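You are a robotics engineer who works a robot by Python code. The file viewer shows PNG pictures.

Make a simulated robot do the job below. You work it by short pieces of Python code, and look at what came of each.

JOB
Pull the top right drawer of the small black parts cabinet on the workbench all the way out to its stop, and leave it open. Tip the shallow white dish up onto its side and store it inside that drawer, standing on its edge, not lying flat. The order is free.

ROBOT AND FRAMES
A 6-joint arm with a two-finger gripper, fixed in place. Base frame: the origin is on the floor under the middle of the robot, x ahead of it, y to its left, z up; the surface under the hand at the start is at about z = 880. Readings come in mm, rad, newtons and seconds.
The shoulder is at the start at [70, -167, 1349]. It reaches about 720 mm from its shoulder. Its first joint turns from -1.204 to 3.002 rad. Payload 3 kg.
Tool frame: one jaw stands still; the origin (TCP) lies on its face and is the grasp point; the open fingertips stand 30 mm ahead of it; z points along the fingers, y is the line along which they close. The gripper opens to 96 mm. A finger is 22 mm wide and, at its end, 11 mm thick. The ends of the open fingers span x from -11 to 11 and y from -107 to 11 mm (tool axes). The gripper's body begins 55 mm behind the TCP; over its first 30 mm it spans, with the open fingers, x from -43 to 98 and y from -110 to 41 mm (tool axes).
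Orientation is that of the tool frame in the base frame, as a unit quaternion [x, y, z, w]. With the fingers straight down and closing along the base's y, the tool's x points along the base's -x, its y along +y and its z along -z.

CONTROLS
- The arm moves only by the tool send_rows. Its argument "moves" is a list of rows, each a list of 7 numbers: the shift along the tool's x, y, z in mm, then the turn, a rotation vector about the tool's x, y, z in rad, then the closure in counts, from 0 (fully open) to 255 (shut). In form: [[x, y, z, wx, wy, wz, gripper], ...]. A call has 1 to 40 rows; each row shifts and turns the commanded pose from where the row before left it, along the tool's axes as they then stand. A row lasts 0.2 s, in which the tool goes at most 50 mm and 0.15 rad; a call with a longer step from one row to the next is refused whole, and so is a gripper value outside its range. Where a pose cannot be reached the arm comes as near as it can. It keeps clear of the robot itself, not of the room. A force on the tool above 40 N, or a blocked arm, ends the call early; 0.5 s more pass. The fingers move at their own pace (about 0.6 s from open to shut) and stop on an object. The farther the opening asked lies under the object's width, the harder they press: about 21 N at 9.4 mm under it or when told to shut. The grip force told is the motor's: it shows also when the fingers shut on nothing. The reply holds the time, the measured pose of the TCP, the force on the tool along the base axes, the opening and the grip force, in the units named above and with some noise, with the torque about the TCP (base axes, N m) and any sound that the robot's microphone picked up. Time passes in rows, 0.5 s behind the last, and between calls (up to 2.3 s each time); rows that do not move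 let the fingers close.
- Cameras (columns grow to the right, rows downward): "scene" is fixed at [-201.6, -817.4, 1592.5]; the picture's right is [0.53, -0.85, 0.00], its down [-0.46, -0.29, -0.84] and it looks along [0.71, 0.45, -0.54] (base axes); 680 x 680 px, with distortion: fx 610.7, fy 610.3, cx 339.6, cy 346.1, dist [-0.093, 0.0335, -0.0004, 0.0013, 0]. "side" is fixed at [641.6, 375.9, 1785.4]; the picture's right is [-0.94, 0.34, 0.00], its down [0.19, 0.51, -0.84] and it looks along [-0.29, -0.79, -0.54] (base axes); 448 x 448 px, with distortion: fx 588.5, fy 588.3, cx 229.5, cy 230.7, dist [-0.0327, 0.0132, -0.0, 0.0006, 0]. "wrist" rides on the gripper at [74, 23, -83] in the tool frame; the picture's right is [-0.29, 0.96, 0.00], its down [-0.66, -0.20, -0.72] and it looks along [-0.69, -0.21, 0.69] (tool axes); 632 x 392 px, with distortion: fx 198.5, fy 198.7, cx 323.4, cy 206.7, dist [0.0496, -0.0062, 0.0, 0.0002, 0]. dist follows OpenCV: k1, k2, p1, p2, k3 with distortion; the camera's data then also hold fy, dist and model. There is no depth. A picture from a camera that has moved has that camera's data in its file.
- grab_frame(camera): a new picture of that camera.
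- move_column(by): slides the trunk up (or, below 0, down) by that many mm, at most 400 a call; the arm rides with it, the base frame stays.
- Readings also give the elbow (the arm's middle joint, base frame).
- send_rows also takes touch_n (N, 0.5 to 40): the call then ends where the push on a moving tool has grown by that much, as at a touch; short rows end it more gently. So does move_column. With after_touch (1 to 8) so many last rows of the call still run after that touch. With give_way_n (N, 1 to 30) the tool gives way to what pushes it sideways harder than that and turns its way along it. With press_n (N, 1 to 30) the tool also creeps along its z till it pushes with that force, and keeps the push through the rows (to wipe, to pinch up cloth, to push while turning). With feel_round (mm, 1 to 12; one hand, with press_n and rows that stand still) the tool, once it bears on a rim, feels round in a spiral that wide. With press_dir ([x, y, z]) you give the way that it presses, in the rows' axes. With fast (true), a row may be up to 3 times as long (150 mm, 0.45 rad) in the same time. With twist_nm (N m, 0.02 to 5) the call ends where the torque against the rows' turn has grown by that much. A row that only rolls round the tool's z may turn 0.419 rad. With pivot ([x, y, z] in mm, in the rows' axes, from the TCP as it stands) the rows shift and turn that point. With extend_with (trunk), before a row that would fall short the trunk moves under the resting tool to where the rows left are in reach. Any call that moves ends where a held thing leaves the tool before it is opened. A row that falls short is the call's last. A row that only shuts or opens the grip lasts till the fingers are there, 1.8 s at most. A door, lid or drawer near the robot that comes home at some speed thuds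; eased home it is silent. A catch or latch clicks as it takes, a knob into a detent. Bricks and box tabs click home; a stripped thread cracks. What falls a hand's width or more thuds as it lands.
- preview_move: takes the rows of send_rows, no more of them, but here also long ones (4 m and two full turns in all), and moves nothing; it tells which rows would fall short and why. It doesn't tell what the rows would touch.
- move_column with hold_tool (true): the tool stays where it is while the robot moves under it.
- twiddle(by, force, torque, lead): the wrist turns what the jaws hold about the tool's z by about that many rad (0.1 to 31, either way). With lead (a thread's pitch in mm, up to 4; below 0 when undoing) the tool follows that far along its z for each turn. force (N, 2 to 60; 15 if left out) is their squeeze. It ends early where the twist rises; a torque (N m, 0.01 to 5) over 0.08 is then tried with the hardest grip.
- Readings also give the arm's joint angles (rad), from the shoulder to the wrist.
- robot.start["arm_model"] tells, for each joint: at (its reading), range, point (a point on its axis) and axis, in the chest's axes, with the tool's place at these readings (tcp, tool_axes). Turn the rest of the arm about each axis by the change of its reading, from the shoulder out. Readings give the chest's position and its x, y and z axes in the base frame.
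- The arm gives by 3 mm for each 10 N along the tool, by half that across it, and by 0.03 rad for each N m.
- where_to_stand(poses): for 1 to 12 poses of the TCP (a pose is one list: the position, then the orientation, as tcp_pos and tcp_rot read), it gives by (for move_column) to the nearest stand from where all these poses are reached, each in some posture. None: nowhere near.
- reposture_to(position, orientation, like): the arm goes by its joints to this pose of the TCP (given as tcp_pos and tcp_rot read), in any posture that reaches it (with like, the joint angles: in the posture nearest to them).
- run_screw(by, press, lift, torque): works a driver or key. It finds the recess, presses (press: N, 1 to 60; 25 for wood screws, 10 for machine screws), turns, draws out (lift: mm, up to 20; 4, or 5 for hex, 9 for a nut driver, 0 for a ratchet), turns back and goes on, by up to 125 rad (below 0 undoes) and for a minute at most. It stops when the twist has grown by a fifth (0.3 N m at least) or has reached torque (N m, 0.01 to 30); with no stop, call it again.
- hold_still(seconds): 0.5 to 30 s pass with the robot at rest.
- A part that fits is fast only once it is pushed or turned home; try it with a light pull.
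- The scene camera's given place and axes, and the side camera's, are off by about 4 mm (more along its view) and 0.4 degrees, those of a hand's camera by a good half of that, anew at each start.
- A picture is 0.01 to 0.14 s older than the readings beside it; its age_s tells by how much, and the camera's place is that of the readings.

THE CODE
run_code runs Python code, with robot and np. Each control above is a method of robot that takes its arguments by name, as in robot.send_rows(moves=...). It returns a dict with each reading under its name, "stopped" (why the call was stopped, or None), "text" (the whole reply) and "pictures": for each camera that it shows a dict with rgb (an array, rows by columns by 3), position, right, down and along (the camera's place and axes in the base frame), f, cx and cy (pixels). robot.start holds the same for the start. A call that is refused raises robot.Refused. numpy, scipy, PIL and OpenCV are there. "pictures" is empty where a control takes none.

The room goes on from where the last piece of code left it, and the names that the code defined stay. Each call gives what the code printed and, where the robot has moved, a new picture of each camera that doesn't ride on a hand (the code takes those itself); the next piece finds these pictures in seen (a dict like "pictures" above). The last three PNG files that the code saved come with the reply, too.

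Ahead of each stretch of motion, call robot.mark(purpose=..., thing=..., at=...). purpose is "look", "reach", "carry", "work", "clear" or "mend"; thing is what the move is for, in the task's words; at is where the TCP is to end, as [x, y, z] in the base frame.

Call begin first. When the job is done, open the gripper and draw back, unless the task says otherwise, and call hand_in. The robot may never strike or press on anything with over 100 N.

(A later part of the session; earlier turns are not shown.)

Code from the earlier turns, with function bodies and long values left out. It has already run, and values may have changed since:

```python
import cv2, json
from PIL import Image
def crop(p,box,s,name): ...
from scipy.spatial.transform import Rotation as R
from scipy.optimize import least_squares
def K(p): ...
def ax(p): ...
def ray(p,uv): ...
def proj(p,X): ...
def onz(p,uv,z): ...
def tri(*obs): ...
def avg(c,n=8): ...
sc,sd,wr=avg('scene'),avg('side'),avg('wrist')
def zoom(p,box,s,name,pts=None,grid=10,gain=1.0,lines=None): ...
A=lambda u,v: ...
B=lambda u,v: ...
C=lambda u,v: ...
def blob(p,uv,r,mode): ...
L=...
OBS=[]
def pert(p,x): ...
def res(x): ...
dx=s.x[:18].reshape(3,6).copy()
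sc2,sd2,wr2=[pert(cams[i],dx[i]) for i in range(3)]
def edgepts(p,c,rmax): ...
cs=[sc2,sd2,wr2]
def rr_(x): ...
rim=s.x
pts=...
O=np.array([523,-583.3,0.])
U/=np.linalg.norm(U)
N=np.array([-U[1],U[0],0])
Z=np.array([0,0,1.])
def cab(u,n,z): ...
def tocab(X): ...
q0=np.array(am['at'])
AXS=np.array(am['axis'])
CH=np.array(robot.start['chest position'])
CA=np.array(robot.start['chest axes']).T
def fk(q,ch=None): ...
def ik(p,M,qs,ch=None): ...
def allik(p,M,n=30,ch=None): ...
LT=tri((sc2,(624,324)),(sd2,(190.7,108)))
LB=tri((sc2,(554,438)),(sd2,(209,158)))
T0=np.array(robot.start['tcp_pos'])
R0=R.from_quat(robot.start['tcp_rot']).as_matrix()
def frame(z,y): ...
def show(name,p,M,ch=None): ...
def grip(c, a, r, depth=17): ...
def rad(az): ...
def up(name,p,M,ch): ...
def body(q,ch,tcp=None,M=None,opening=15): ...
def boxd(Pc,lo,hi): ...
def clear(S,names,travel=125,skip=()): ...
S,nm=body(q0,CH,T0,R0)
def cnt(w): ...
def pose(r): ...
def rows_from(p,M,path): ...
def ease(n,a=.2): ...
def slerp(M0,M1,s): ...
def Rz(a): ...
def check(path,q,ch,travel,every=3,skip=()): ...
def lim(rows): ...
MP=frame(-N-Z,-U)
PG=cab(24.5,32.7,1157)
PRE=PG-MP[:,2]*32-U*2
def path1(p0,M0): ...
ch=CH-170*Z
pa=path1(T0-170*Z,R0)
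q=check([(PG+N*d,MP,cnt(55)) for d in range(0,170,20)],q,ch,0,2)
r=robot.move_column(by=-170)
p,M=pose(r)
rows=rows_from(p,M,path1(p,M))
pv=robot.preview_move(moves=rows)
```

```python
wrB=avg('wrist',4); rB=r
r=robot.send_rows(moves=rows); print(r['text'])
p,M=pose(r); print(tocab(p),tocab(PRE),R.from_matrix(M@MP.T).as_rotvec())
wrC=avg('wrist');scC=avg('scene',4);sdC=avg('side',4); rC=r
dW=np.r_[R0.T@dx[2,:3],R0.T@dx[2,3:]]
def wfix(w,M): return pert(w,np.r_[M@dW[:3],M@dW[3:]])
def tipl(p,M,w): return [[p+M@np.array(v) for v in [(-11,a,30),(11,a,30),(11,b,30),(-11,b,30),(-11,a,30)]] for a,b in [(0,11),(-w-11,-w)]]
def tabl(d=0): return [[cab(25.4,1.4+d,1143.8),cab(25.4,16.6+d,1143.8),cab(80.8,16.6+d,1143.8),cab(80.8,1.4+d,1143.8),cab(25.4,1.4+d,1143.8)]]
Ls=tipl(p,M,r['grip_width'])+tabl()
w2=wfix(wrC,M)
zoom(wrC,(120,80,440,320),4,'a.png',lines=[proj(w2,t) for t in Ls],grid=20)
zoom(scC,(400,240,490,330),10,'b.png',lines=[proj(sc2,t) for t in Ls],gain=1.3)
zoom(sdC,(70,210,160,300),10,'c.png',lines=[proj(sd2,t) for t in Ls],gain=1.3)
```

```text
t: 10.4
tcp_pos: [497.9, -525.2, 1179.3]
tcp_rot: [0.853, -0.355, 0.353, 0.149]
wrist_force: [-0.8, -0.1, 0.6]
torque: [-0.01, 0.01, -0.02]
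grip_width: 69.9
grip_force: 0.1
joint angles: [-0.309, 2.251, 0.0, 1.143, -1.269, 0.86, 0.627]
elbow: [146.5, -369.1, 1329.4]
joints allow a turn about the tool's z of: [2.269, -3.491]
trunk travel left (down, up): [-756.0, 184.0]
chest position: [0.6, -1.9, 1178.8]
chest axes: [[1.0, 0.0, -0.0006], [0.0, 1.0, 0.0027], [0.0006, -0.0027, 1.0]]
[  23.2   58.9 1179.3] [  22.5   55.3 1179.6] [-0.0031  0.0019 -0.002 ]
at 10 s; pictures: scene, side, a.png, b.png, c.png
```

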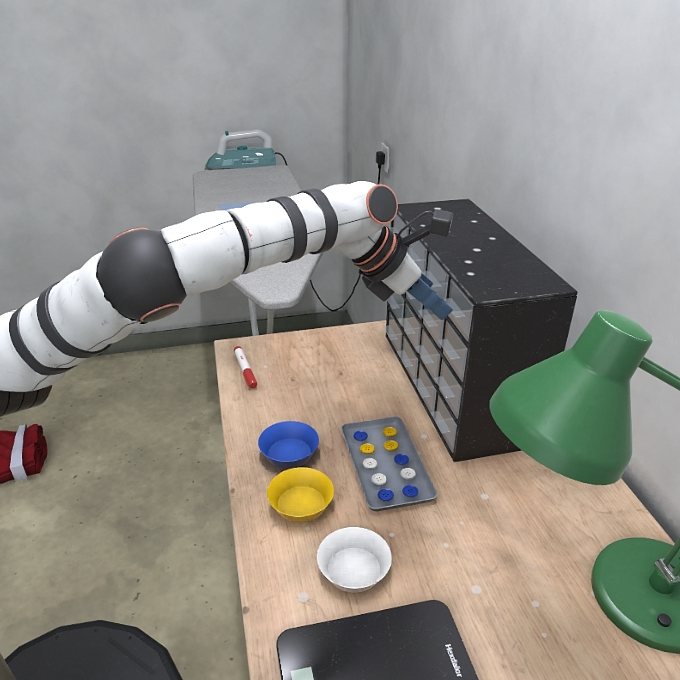

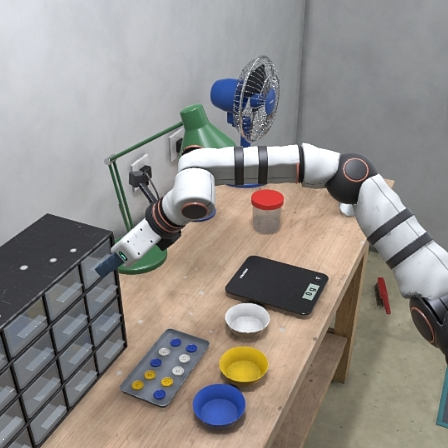

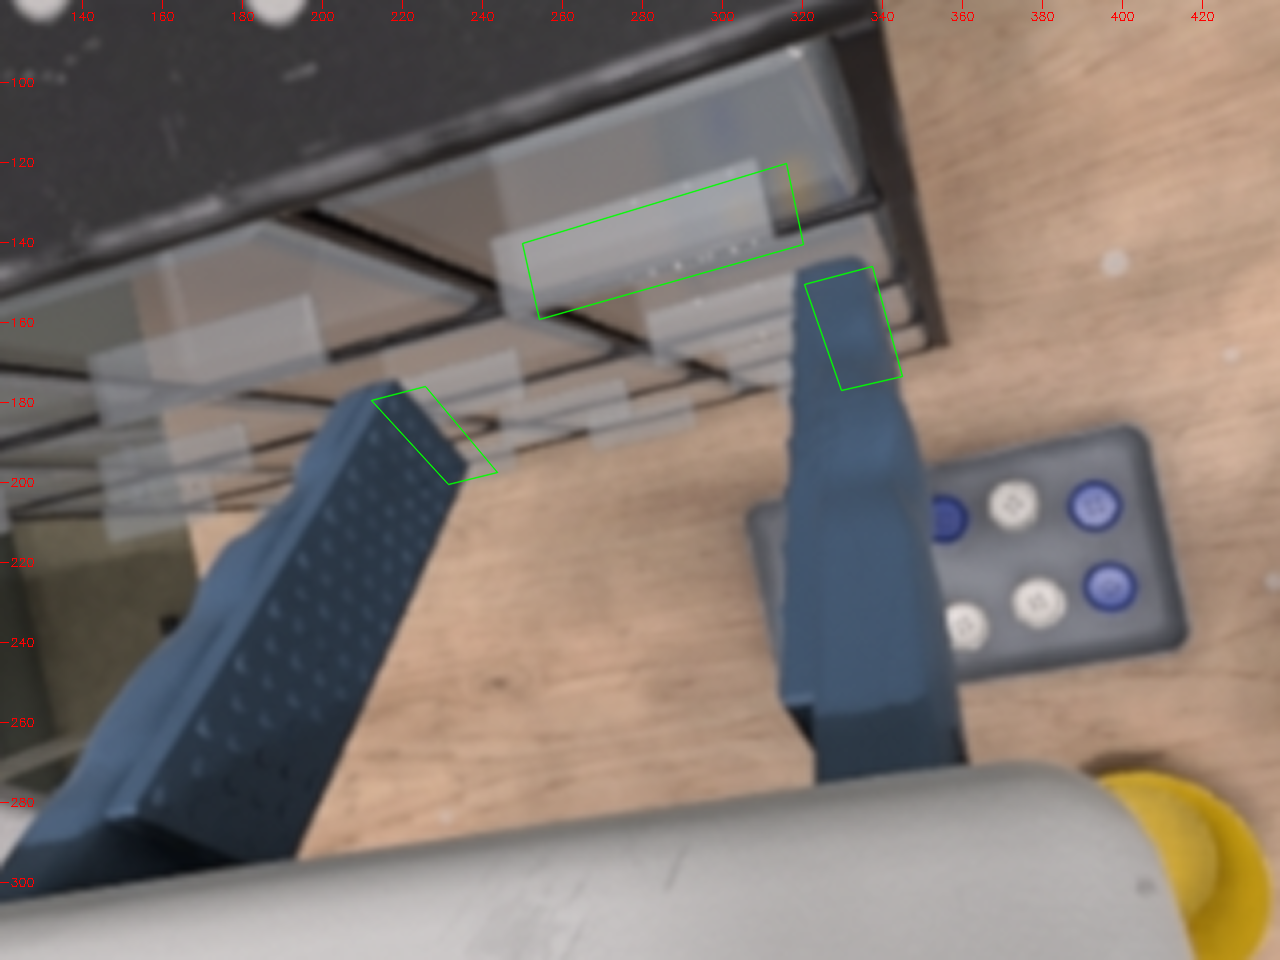

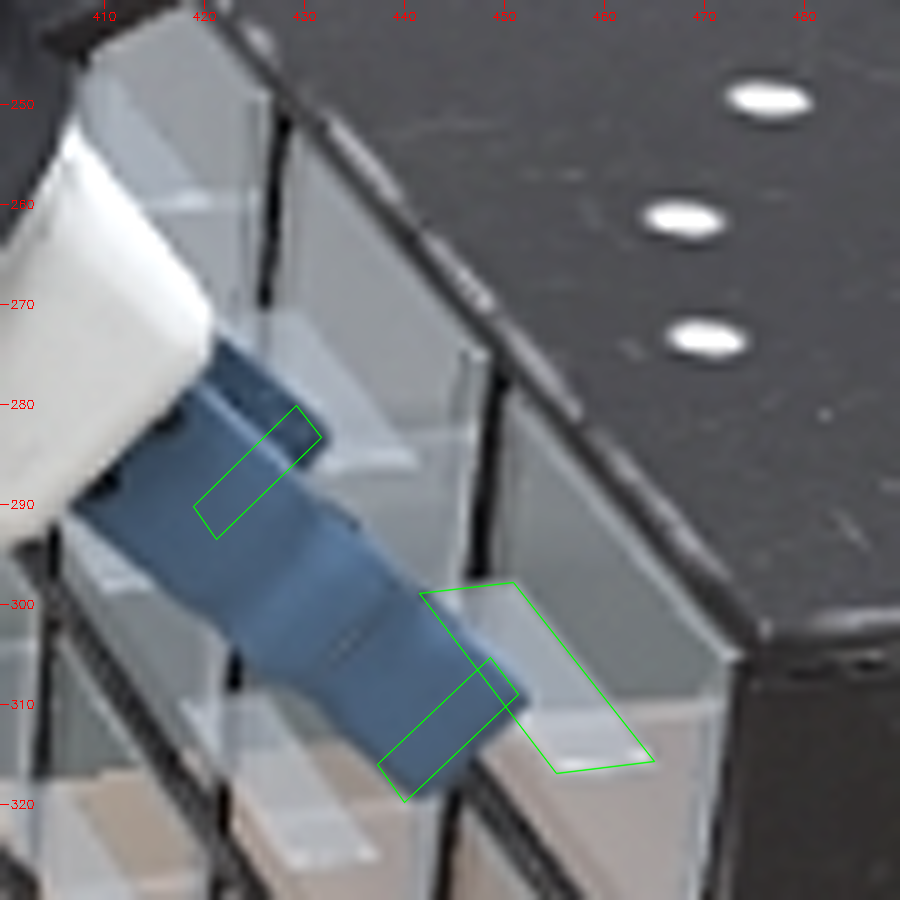

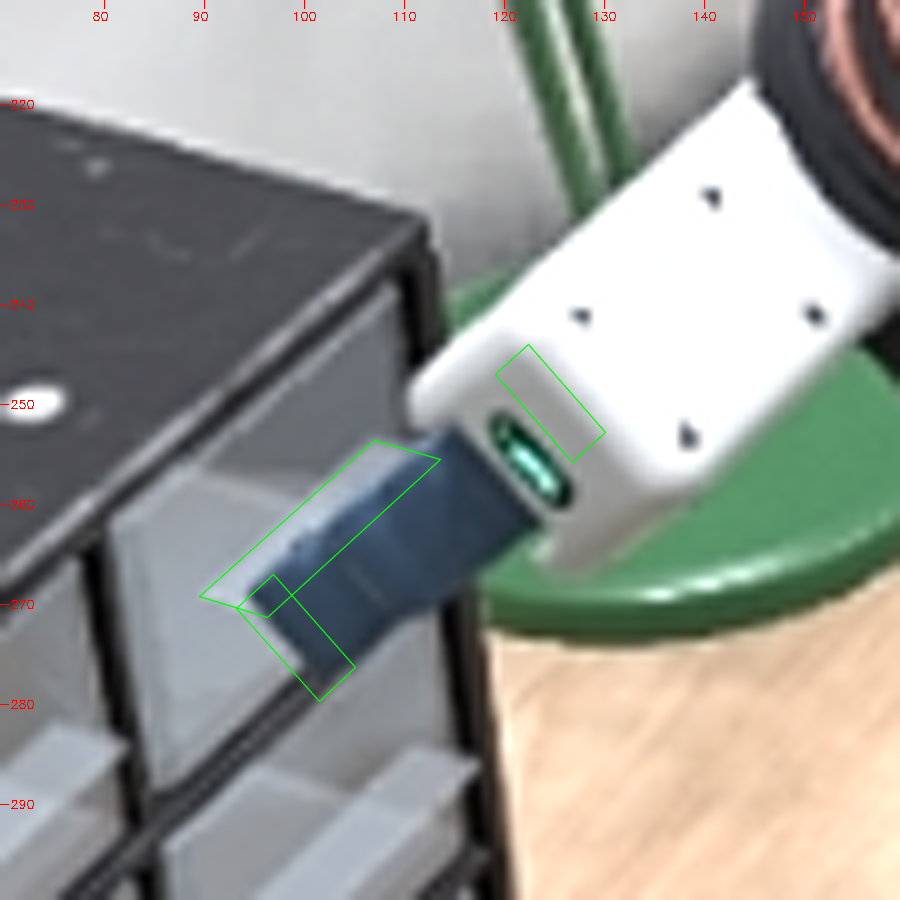

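```python
g=robot.grab_frame(camera='wrist'); print(g['text'],list(g.keys()))
for i in range(4):
    g=robot.grab_frame(camera='wrist'); print(g.get('tcp_pos'),g['pictures']['wrist']['position'],g['pictures']['wrist']['along'])
for w,rr in ((wr,robot.start),(wrB,rB),(wrC,rC)):
    p_,M_=pose(rr); print(M_.T@(w['position']-p_),R.from_matrix(M_.T@ax(w)).as_rotvec())
LM=np.array([tri(*[(cs[i],b) for i,b in o])[0] for o in OBS])
zoom(wrB,(0,0,632,392),2,'a.png',pts=proj(wfix(wrB,pose(rB)[1]),LM),grid=40)
zoom(wrC,(0,0,632,392),2,'b.png',pts=proj(w2,LM),grid=40)
zoom(wrC,(200,80,360,210),8,'c.png',gain=1.4)
```

```text
taken ['stopped', 'text', 'taken', 'pictures']
None [ 479.2 -536.8 1290.4] [ 0.148   0.1468 -0.978 ]
None [ 479.2 -536.8 1290.4] [ 0.148   0.1468 -0.978 ]
None [ 479.2 -536.8 1290.4] [ 0.148   0.1468 -0.978 ]
None [ 479.2 -536.8 1290.4] [ 0.148   0.1468 -0.978 ]
[ 72.2     22.765  -82.4546] [-0.5529 -0.7497  1.7544]
[ 74.8     22.7668 -83.3546] [-0.5543 -0.7483  1.7534]
[ 75.0968  21.845  -81.919 ] [-0.5542 -0.75    1.7515]
at 10 s; pictures: a.png, b.png, c.png
```

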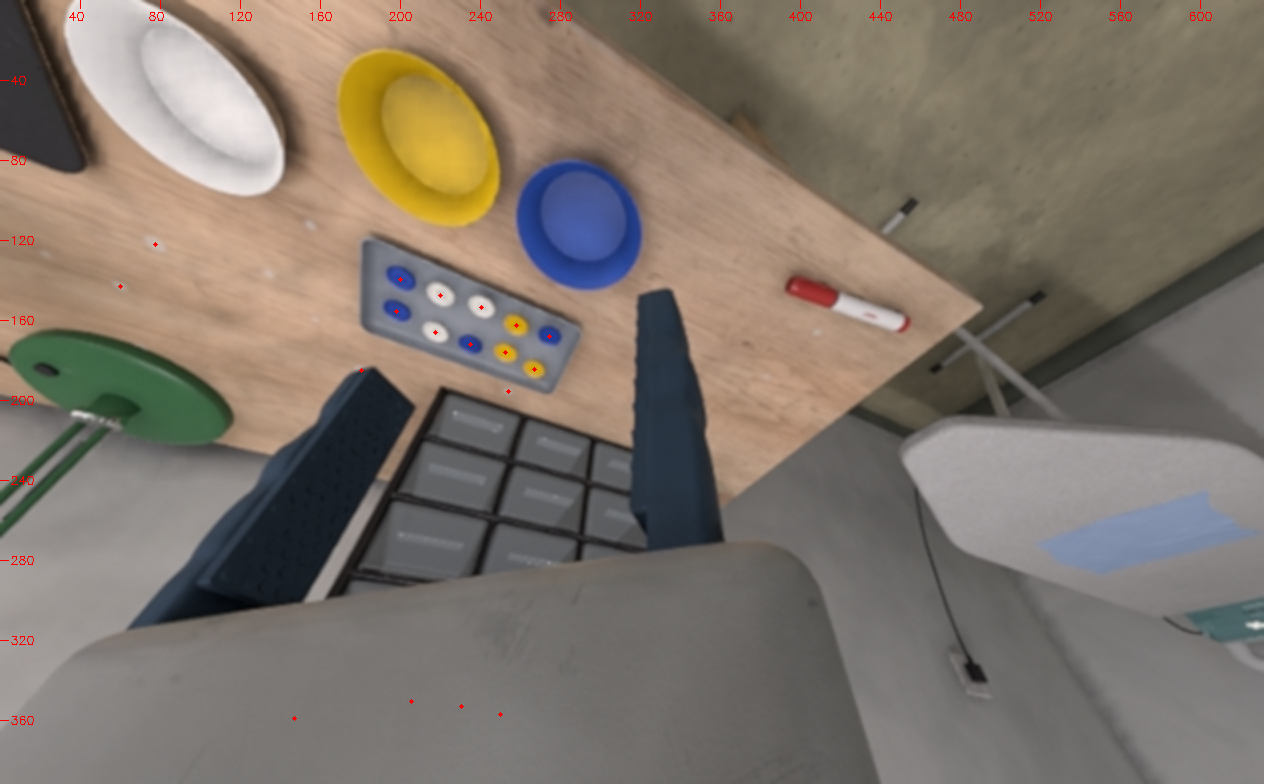

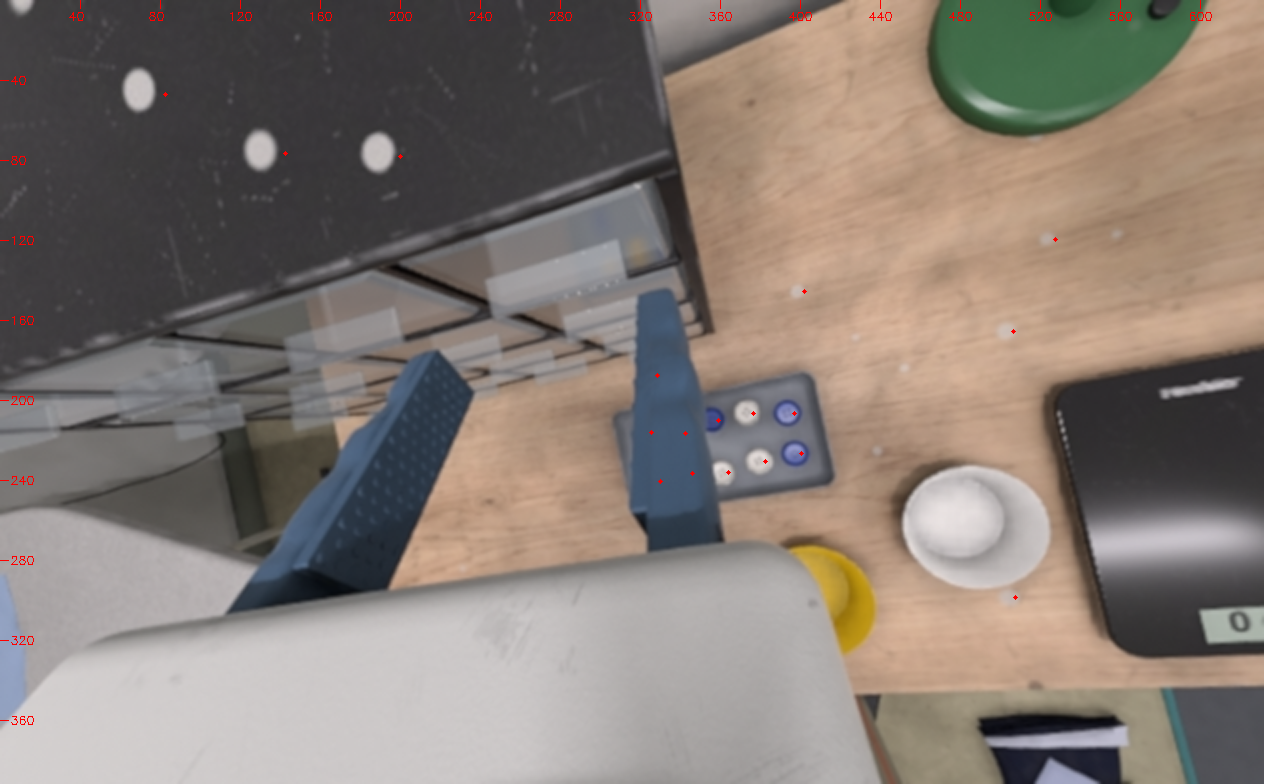

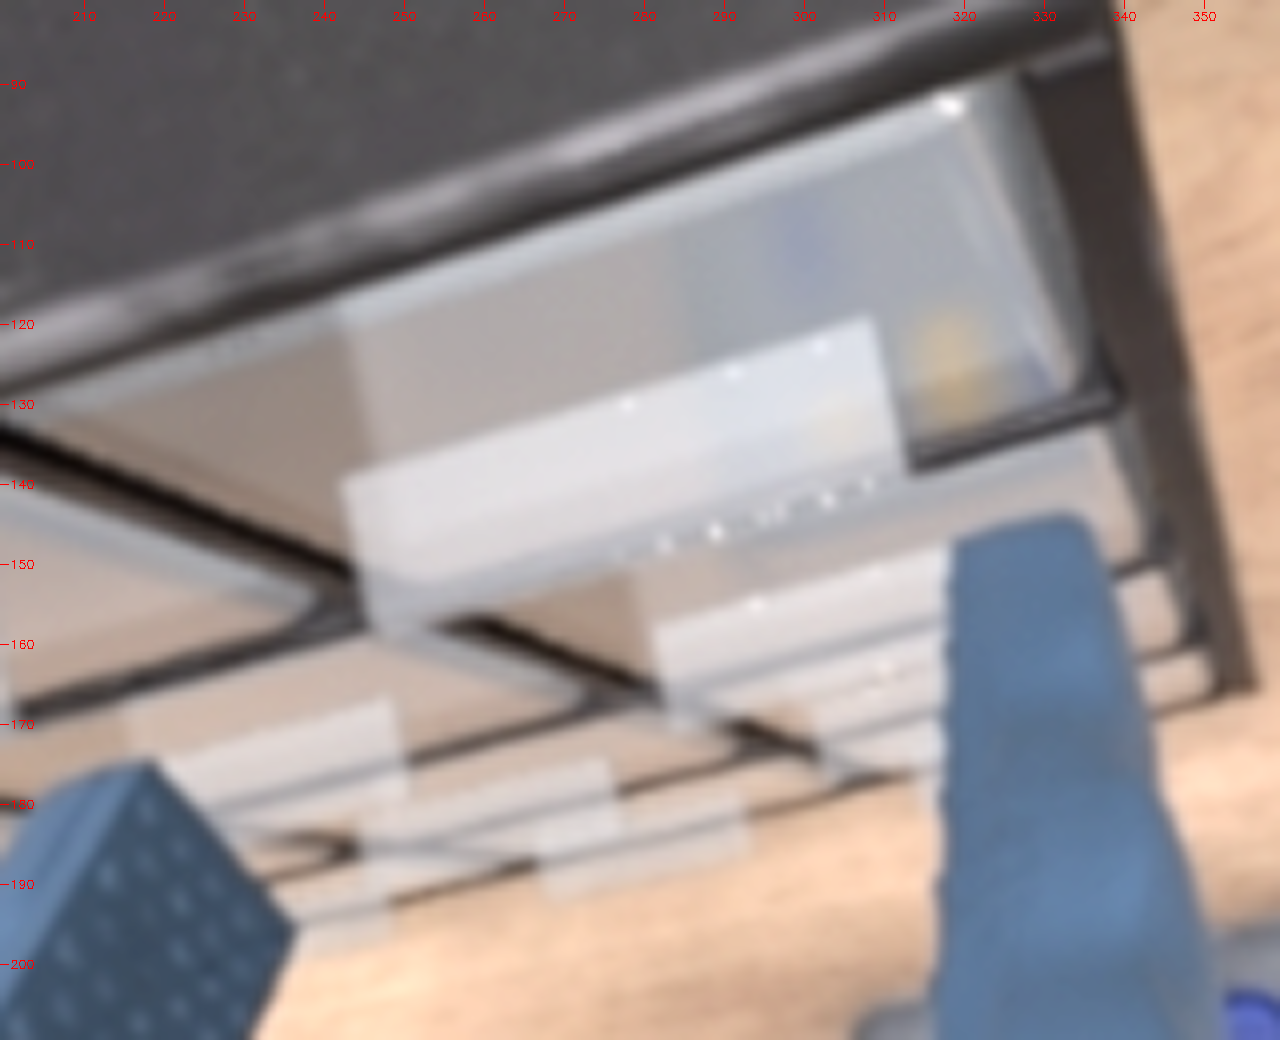

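```python
CT=np.array([74.0,22.6,-82.7]); CR=R.from_rotvec([-0.5538,-0.7493,1.7531]).as_matrix()
def wpose(w): M=ax(w)@CR.T; return w['position']-M@CT,M
def now(): return wpose(robot.grab_frame(camera='wrist')['pictures']['wrist'])
cams=[sc,sd,wr,wrB,wrC]
OB=[list(o) for o in OBS]
pb=proj(wfix(wrB,pose(rB)[1]),LM)
for k in range(3,14): OB[k].append((3,blob(wrB,pb[k],10,L[k][0])))
for k,uv,rr in [(0,C(378,152),16),(1,C(261,150),16),(2,C(139,90),16),(3,C(787,412),10),(4,C(795,453),10),(5,C(746,412),9),(6,C(759,461),9),(13,C(1006,331),8),(14,C(1009,597),7),(15,C(797,291),7),(17,C(1048,239),7)]:
    b=blob(wrC,uv,rr,L[k][0]); OB[k].append((4,b if np.hypot(*(np.array(b)-uv))<1 else uv))
for k,uv in [('tab outer left',(246.3,159.7)),('tab inner left',(242,139.7)),('tab outer right',(313.3,138.9)),('tab inner right',(308.4,118.8))]:
    OB.append(list(enumerate(pts[k]))+[(4,uv)])
def camset(x):
    out=[pert(sc,x[:6]),pert(sd,x[6:12])]
    for w in cams[2:]:
        M=wpose(w)[1]; out.append(pert(w,np.r_[M@x[12:15],M@x[15:18]]))
    return out
def res2(x):
    c=camset(x);X=x[18:].reshape(-1,3);r=[]
    for k,(o,Xk) in enumerate(zip(OB,X)):
        for i,b in o: r+=list((proj(c[i],Xk)[0]-b)/(0.2 if k<18 else .5))
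    for i in (0,1): r+=list((x[6*i:6*i+3]@ax(cams[i]))/np.array([3,3,5]))+list(x[6*i+3:6*i+6]/.005)
    r+=list(x[12:15]/1.7)+list(x[15:18]/.003)
    r+=list((X[13:18,2]-X[13:18,2].mean())/0.3)+list((X[:3,2]-X[:3,2].mean())/0.3)+list((X[19:,2]-X[19:,2].mean())/0.3)
    return np.array(r)
X0=np.array([tri(*[(cams[i],b) for i,b in o])[0] for o in OB])
s=least_squares(res2,np.r_[np.zeros(18),X0.ravel()],x_scale='jac',loss='soft_l1')
print(s.x[:18].reshape(3,6),np.abs(s.fun).max(),np.sqrt((s.fun**2).mean())); XX=s.x[18:].reshape(-1,3)
print((XX[:19]-LM).round(1)); print([tocab(v) for v in XX[19:]])
cal=s.x[:18].copy(); sc2,sd2,wr2,wB2,wC2=camset(cal); dW=cal[12:18]; cs=[sc2,sd2,wr2]
p,M=wpose(wrC); print('tcp',p,tocab(p),R.from_matrix(M@MP.T).as_rotvec())
print('tab in tool',((XX[19:]-p)@M).round(1))
Ls=tipl(p,M,r['grip_width'])+[XX[[19,20,22,21,19]]]
zoom(wrC,(200,80,360,210),8,'a.png',lines=[proj(wC2,t) for t in Ls],gain=1.4)
zoom(scC,(400,240,490,330),10,'b.png',lines=[proj(sc2,t) for t in Ls],gain=1.3)
```

```text
[[ 3.1288  4.7945 -5.7108 -0.0024  0.003   0.001 ]
 [-1.4327  2.162   0.6712  0.0038  0.0024 -0.0005]
 [-4.0196  0.844  -0.847   0.001  -0.0006 -0.0018]] 2.411126749657683 0.4515351678163602
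[[1.5 3.5 0.4]
 [1.4 3.7 0.5]
 [1.4 3.7 0.7]
 [2.6 3.1 0.5]
 [2.5 3.1 0.7]
 [2.6 3.1 0.6]
 [2.4 3.  0.8]
 [2.3 3.  0.7]
 [2.4 2.9 0.7]
 [2.3 3.1 0.7]
 [2.3 2.9 0.7]
 [2.2 3.1 0.7]
 [2.2 2.8 0.7]
 [3.1 3.3 0.6]
 [2.8 2.7 0.4]
 [2.8 3.5 0.6]
 [2.3 3.2 0.8]
 [3.2 3.4 0.5]
 [2.  4.  0.4]]
[array([  84.6,   18.5, 1144.3]), array([  84.3,    2.7, 1144.4]), array([  28.6,   17.4, 1144.3]), array([  28.9,    2.5, 1144.4])]
tcp [ 499.2788 -525.548  1179.5114] [  23.9   57.7 1179.5] [-0.0028  0.0026 -0.0006]
tab in tool [[  3.  -60.8  52.4]
 [ 14.2 -60.5  63.5]
 [  3.6  -4.8  53.3]
 [ 14.3  -5.1  63.8]]
at 10 s; pictures: a.png, b.png
```

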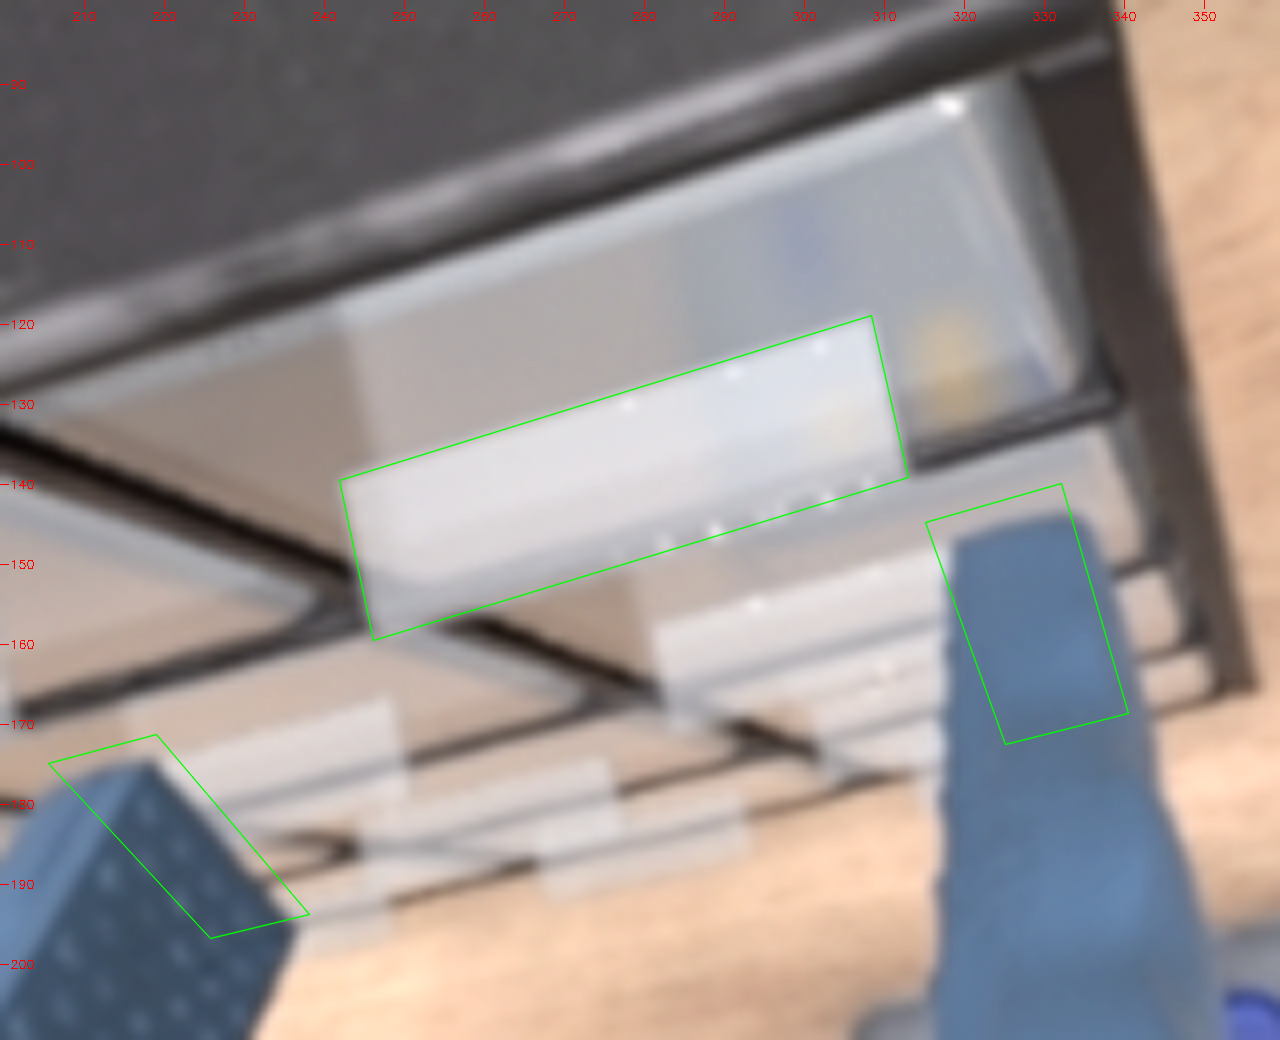

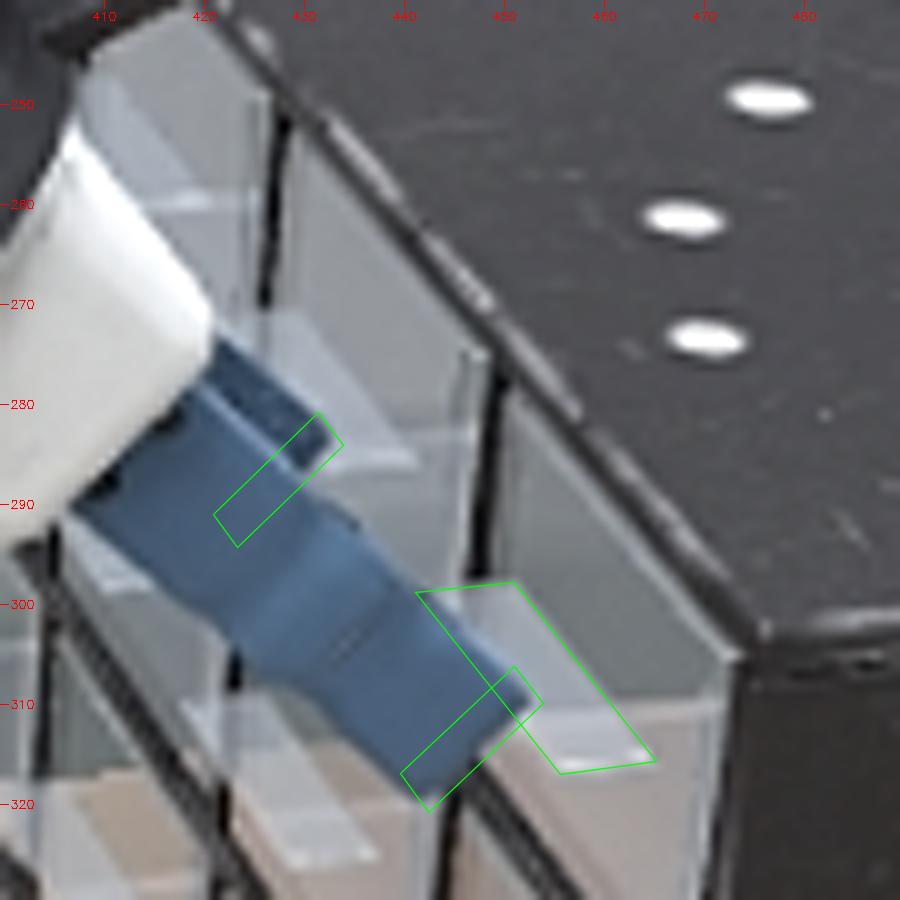

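```python
TFR=tri((sc2,(475,303)),(sd2,(112.2,231.3)),(wr2,(197,238)))[0]; BFR=tri((sc2,A(338,1127)),(sd2,B(508,585)),(wr2,C(482,311)),(wC2,(356.8,165.7)))[0]
TFL=onz(sc2,A(92,99),1180.5); BFL=onz(sc2,A(64,625),880.2)
e1,e2=onz(wC2,(356.8,165.7),880.2),onz(wC2,(266,186.8),880.2); e3,e4=onz(wC2,C(640,160),1179),onz(wC2,C(5,372),1179)
for d in (TFL-TFR,BFL-BFR,e2-e1,e4-e3): print(np.degrees(np.arctan2(d[1],d[0])))
print(tocab(TFR),tocab(BFR))
g=cnt(69)
rows=[[.6,-1,7,0,0,0,cnt(70)],[1,-1.5,11,0,0,0,cnt(70)],[.6,-.7,9,0,0,0,cnt(70)],[.3,-.8,4.7,0,0,0,cnt(70)],[0,-1.1,0,0,0,0,cnt(62)],[0,0,0,0,0,0,cnt(46)],[0,0,0,0,0,0,cnt(46)],[0,0,0,0,0,0,cnt(46)]]
r=robot.send_rows(moves=rows); print(r['text'])
w=avg('wrist',4); p,M=wpose(w); print(tocab(p)); pgrip=p.copy()
zoom(w,(180,80,380,240),6,'a.png',gain=1.3,grid=20)
```

```text
44.809736972069494
44.94221905487782
44.06375384104065
45.32152491338023
[   4.5    1.7 1179.8] [  3.5   0.5 881.6]
t: 12.6
tcp_pos: [520.9, -539.5, 1160.2]
tcp_rot: [0.853, -0.356, 0.351, 0.15]
wrist_force: [-0.1, 0.5, -0.3]
mean force: [0.3, 0.58, -0.29]
torque: [0.0, -0.01, -0.01]
grip_width: 55.7
grip_force: 20.2
joint angles: [-0.48, 2.281, 0.0, 1.011, -1.124, 0.778, 0.548]
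elbow: [174.8, -365.0, 1320.5]
joints allow a turn about the tool's z of: [2.443, -3.491]
trunk travel left (down, up): [-756.0, 184.0]
chest position: [0.9, -1.9, 1178.8]
chest axes: [[1.0, 0.0, -0.0008], [0.0, 1.0, 0.0027], [0.0008, -0.0027, 1.0]]
[  30.2   33.8 1158. ]
at 13 s; pictures: scene, side, a.png
```

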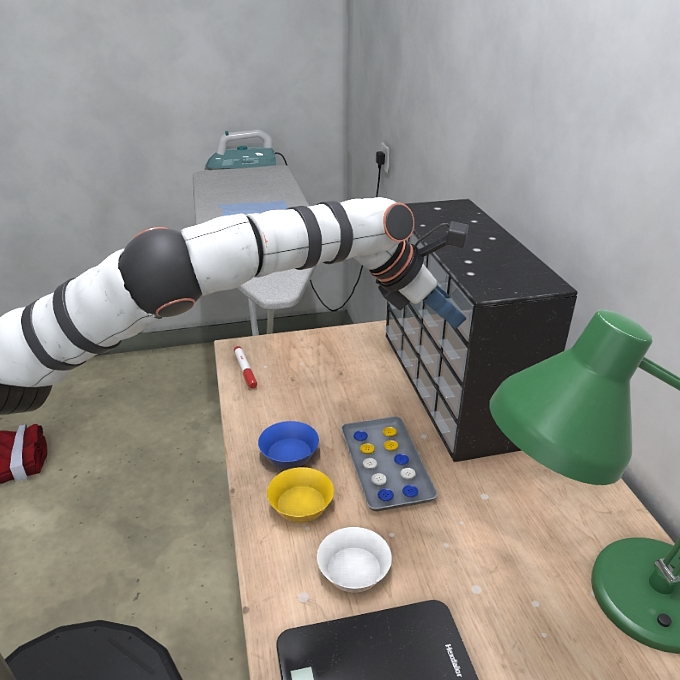

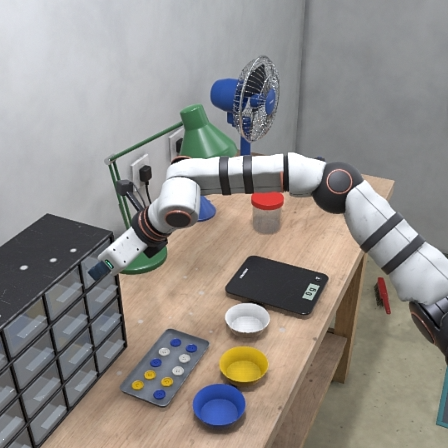

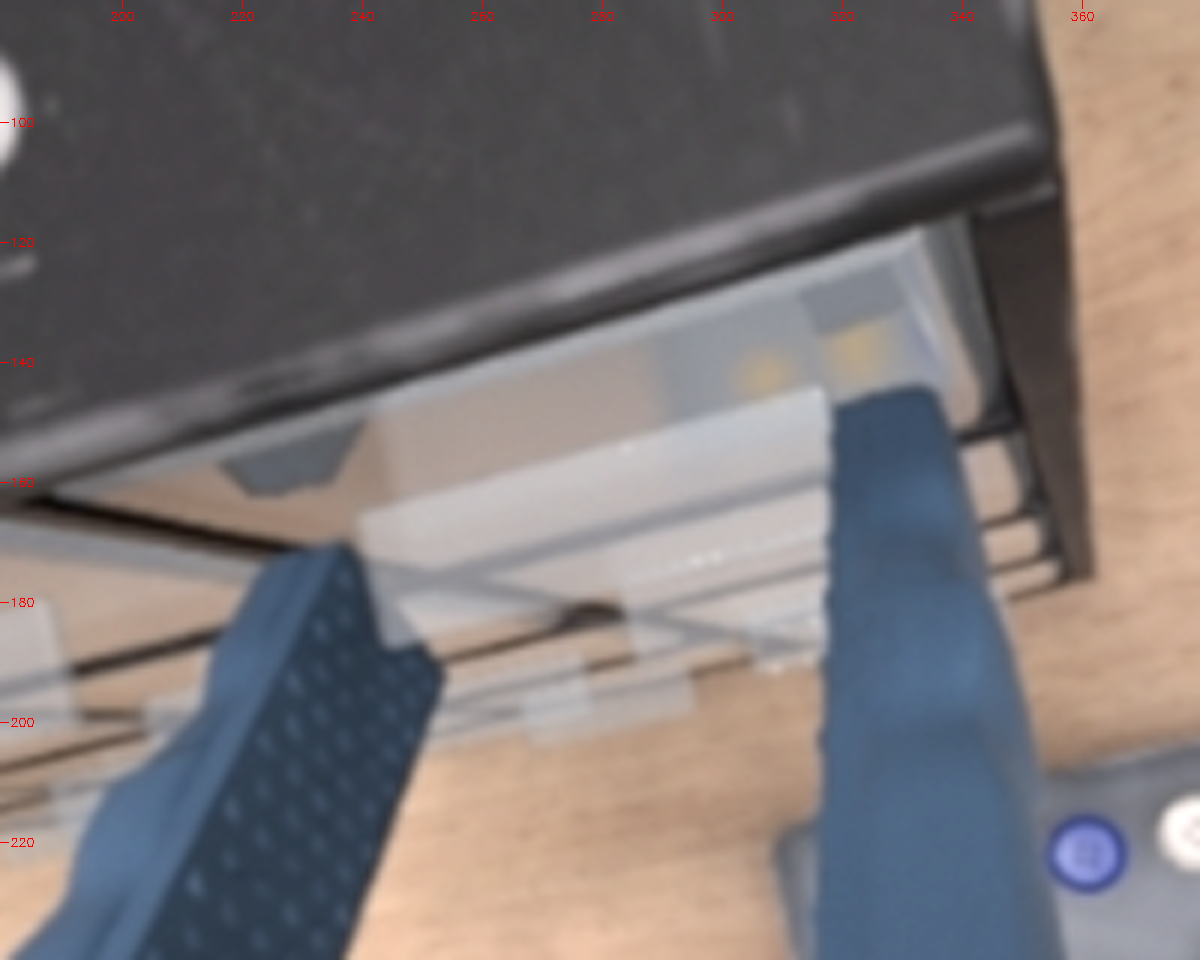

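```python
d=M.T@N
steps=[2.5]+[5]*19+[2.4]*20
rows=[[*map(float,d*s_),0,0,0,cnt(46)] for s_ in steps]
print(sum(steps),robot.preview_move(moves=rows)['text'])
robot.mark(purpose='work',thing='top right drawer of the parts cabinet',at=[float(v) for v in (p+N*125).round()])
r=robot.send_rows(moves=rows,touch_n=4,give_way_n=3); print(r['text'])
w=avg('wrist',6); p,M=wpose(w); print(tocab(p),tocab(p)-tocab(pgrip))
zoom(w,(0,0,632,392),2,'a.png',grid=40)
```

```text
145.5 every row is in reach
t: 19.9
tcp_pos: [431.6, -451.4, 1158.7]
tcp_rot: [0.851, -0.354, 0.356, 0.152]
wrist_force: [3.0, 0.3, 0.7]
torque: [0.0, -0.04, 0.0]
grip_width: 55.7
grip_force: 20.0
joint angles: [0.164, 1.997, 0.0, 1.723, -1.789, 1.215, 1.018]
elbow: [77.2, -406.7, 1290.9]
joints allow a turn about the tool's z of: [1.92, -4.014]
trunk travel left (down, up): [-756.0, 184.0]
chest position: [1.0, -2.0, 1178.8]
chest axes: [[1.0, -0.0001, -0.001], [0.0001, 1.0, 0.0028], [0.001, -0.0028, 1.0]]
stopped in row 34: the force on the tool changed by as much as was asked; the commanded pose now lies on the row's line, as far along as the tool got
[  29.   158.7 1157.2] [ -1.2 124.9  -0.8]
at 20 s; pictures: scene, side, a.png
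```

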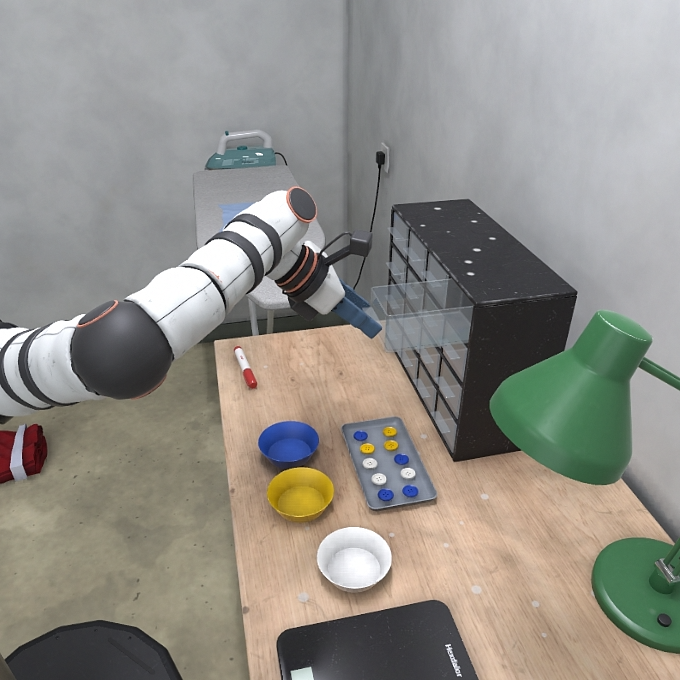

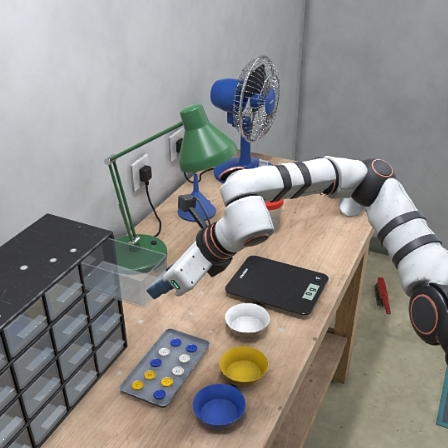

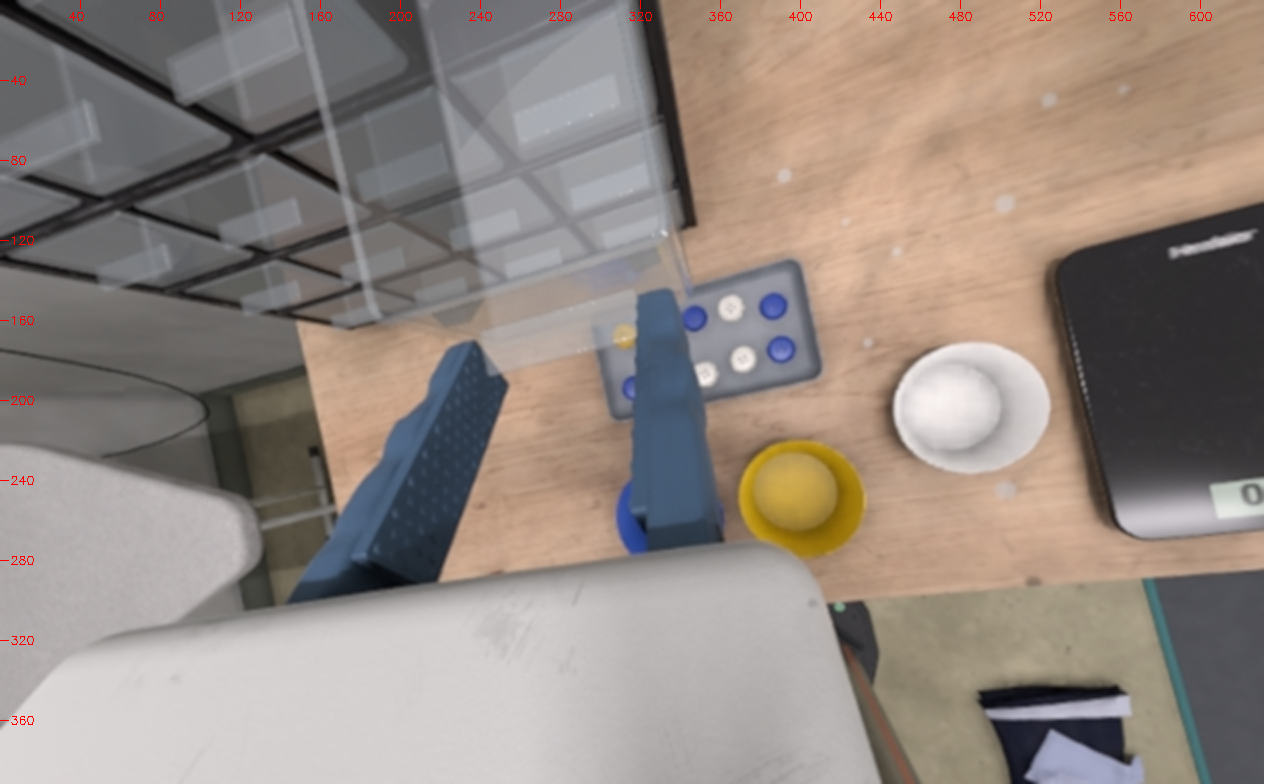

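```python
wD=w; pD=p.copy()
d=M.T@N
rows=[[*map(float,d*.6),0,0,0,cnt(46)]]*2+[[0,0,0,0,0,0,cnt(46)]]*3
r=robot.send_rows(moves=rows); print(r['text'])
w=avg('wrist',6); p,M=wpose(w); print(tocab(p),tocab(p)-tocab(pgrip)); print('F n,u',np.dot(r['mean force'],N),np.dot(r['mean force'],U))
scD=avg('scene');sdD=avg('side'); wE=w
for k in range(3): print(np.array(blob(scD,L[k][1],10,'w'))-OBS[k][0][1])
zoom(scD,(355,265,485,365),9,'a.png',gain=1.3)
zoom(sdD,(70,225,180,315),11,'b.png',gain=1.3)
zoom(w,(130,0,370,200),5,'c.png',gain=1.2,grid=20)
```

```text
t: 20.9
tcp_pos: [431.6, -451.4, 1158.7]
tcp_rot: [0.851, -0.354, 0.356, 0.152]
wrist_force: [4.5, -3.6, 1.9]
mean force: [4.54, -3.93, 1.87]
torque: [-0.02, -0.04, -0.01]
grip_width: 55.7
grip_force: 20.3
joint angles: [0.169, 1.997, 0.0, 1.728, -1.792, 1.218, 1.021]
elbow: [77.0, -405.9, 1290.0]
joints allow a turn about the tool's z of: [1.92, -4.014]
trunk travel left (down, up): [-756.0, 184.0]
chest position: [1.4, -5.2, 1177.6]
chest axes: [[1.0, 0.0, -0.0015], [0.0, 1.0, 0.0036], [0.0015, -0.0036, 1.0]]
[  29.1  158.7 1157.2] [ -1.1 124.9  -0.8]
F n,u -5.987950293399451 0.44827590140161483
[-0.0022 -0.0009]
[-0.0032  0.0062]
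[-0.0016  0.0003]
at 21 s; pictures: scene, side, a.png, b.png, c.png
```

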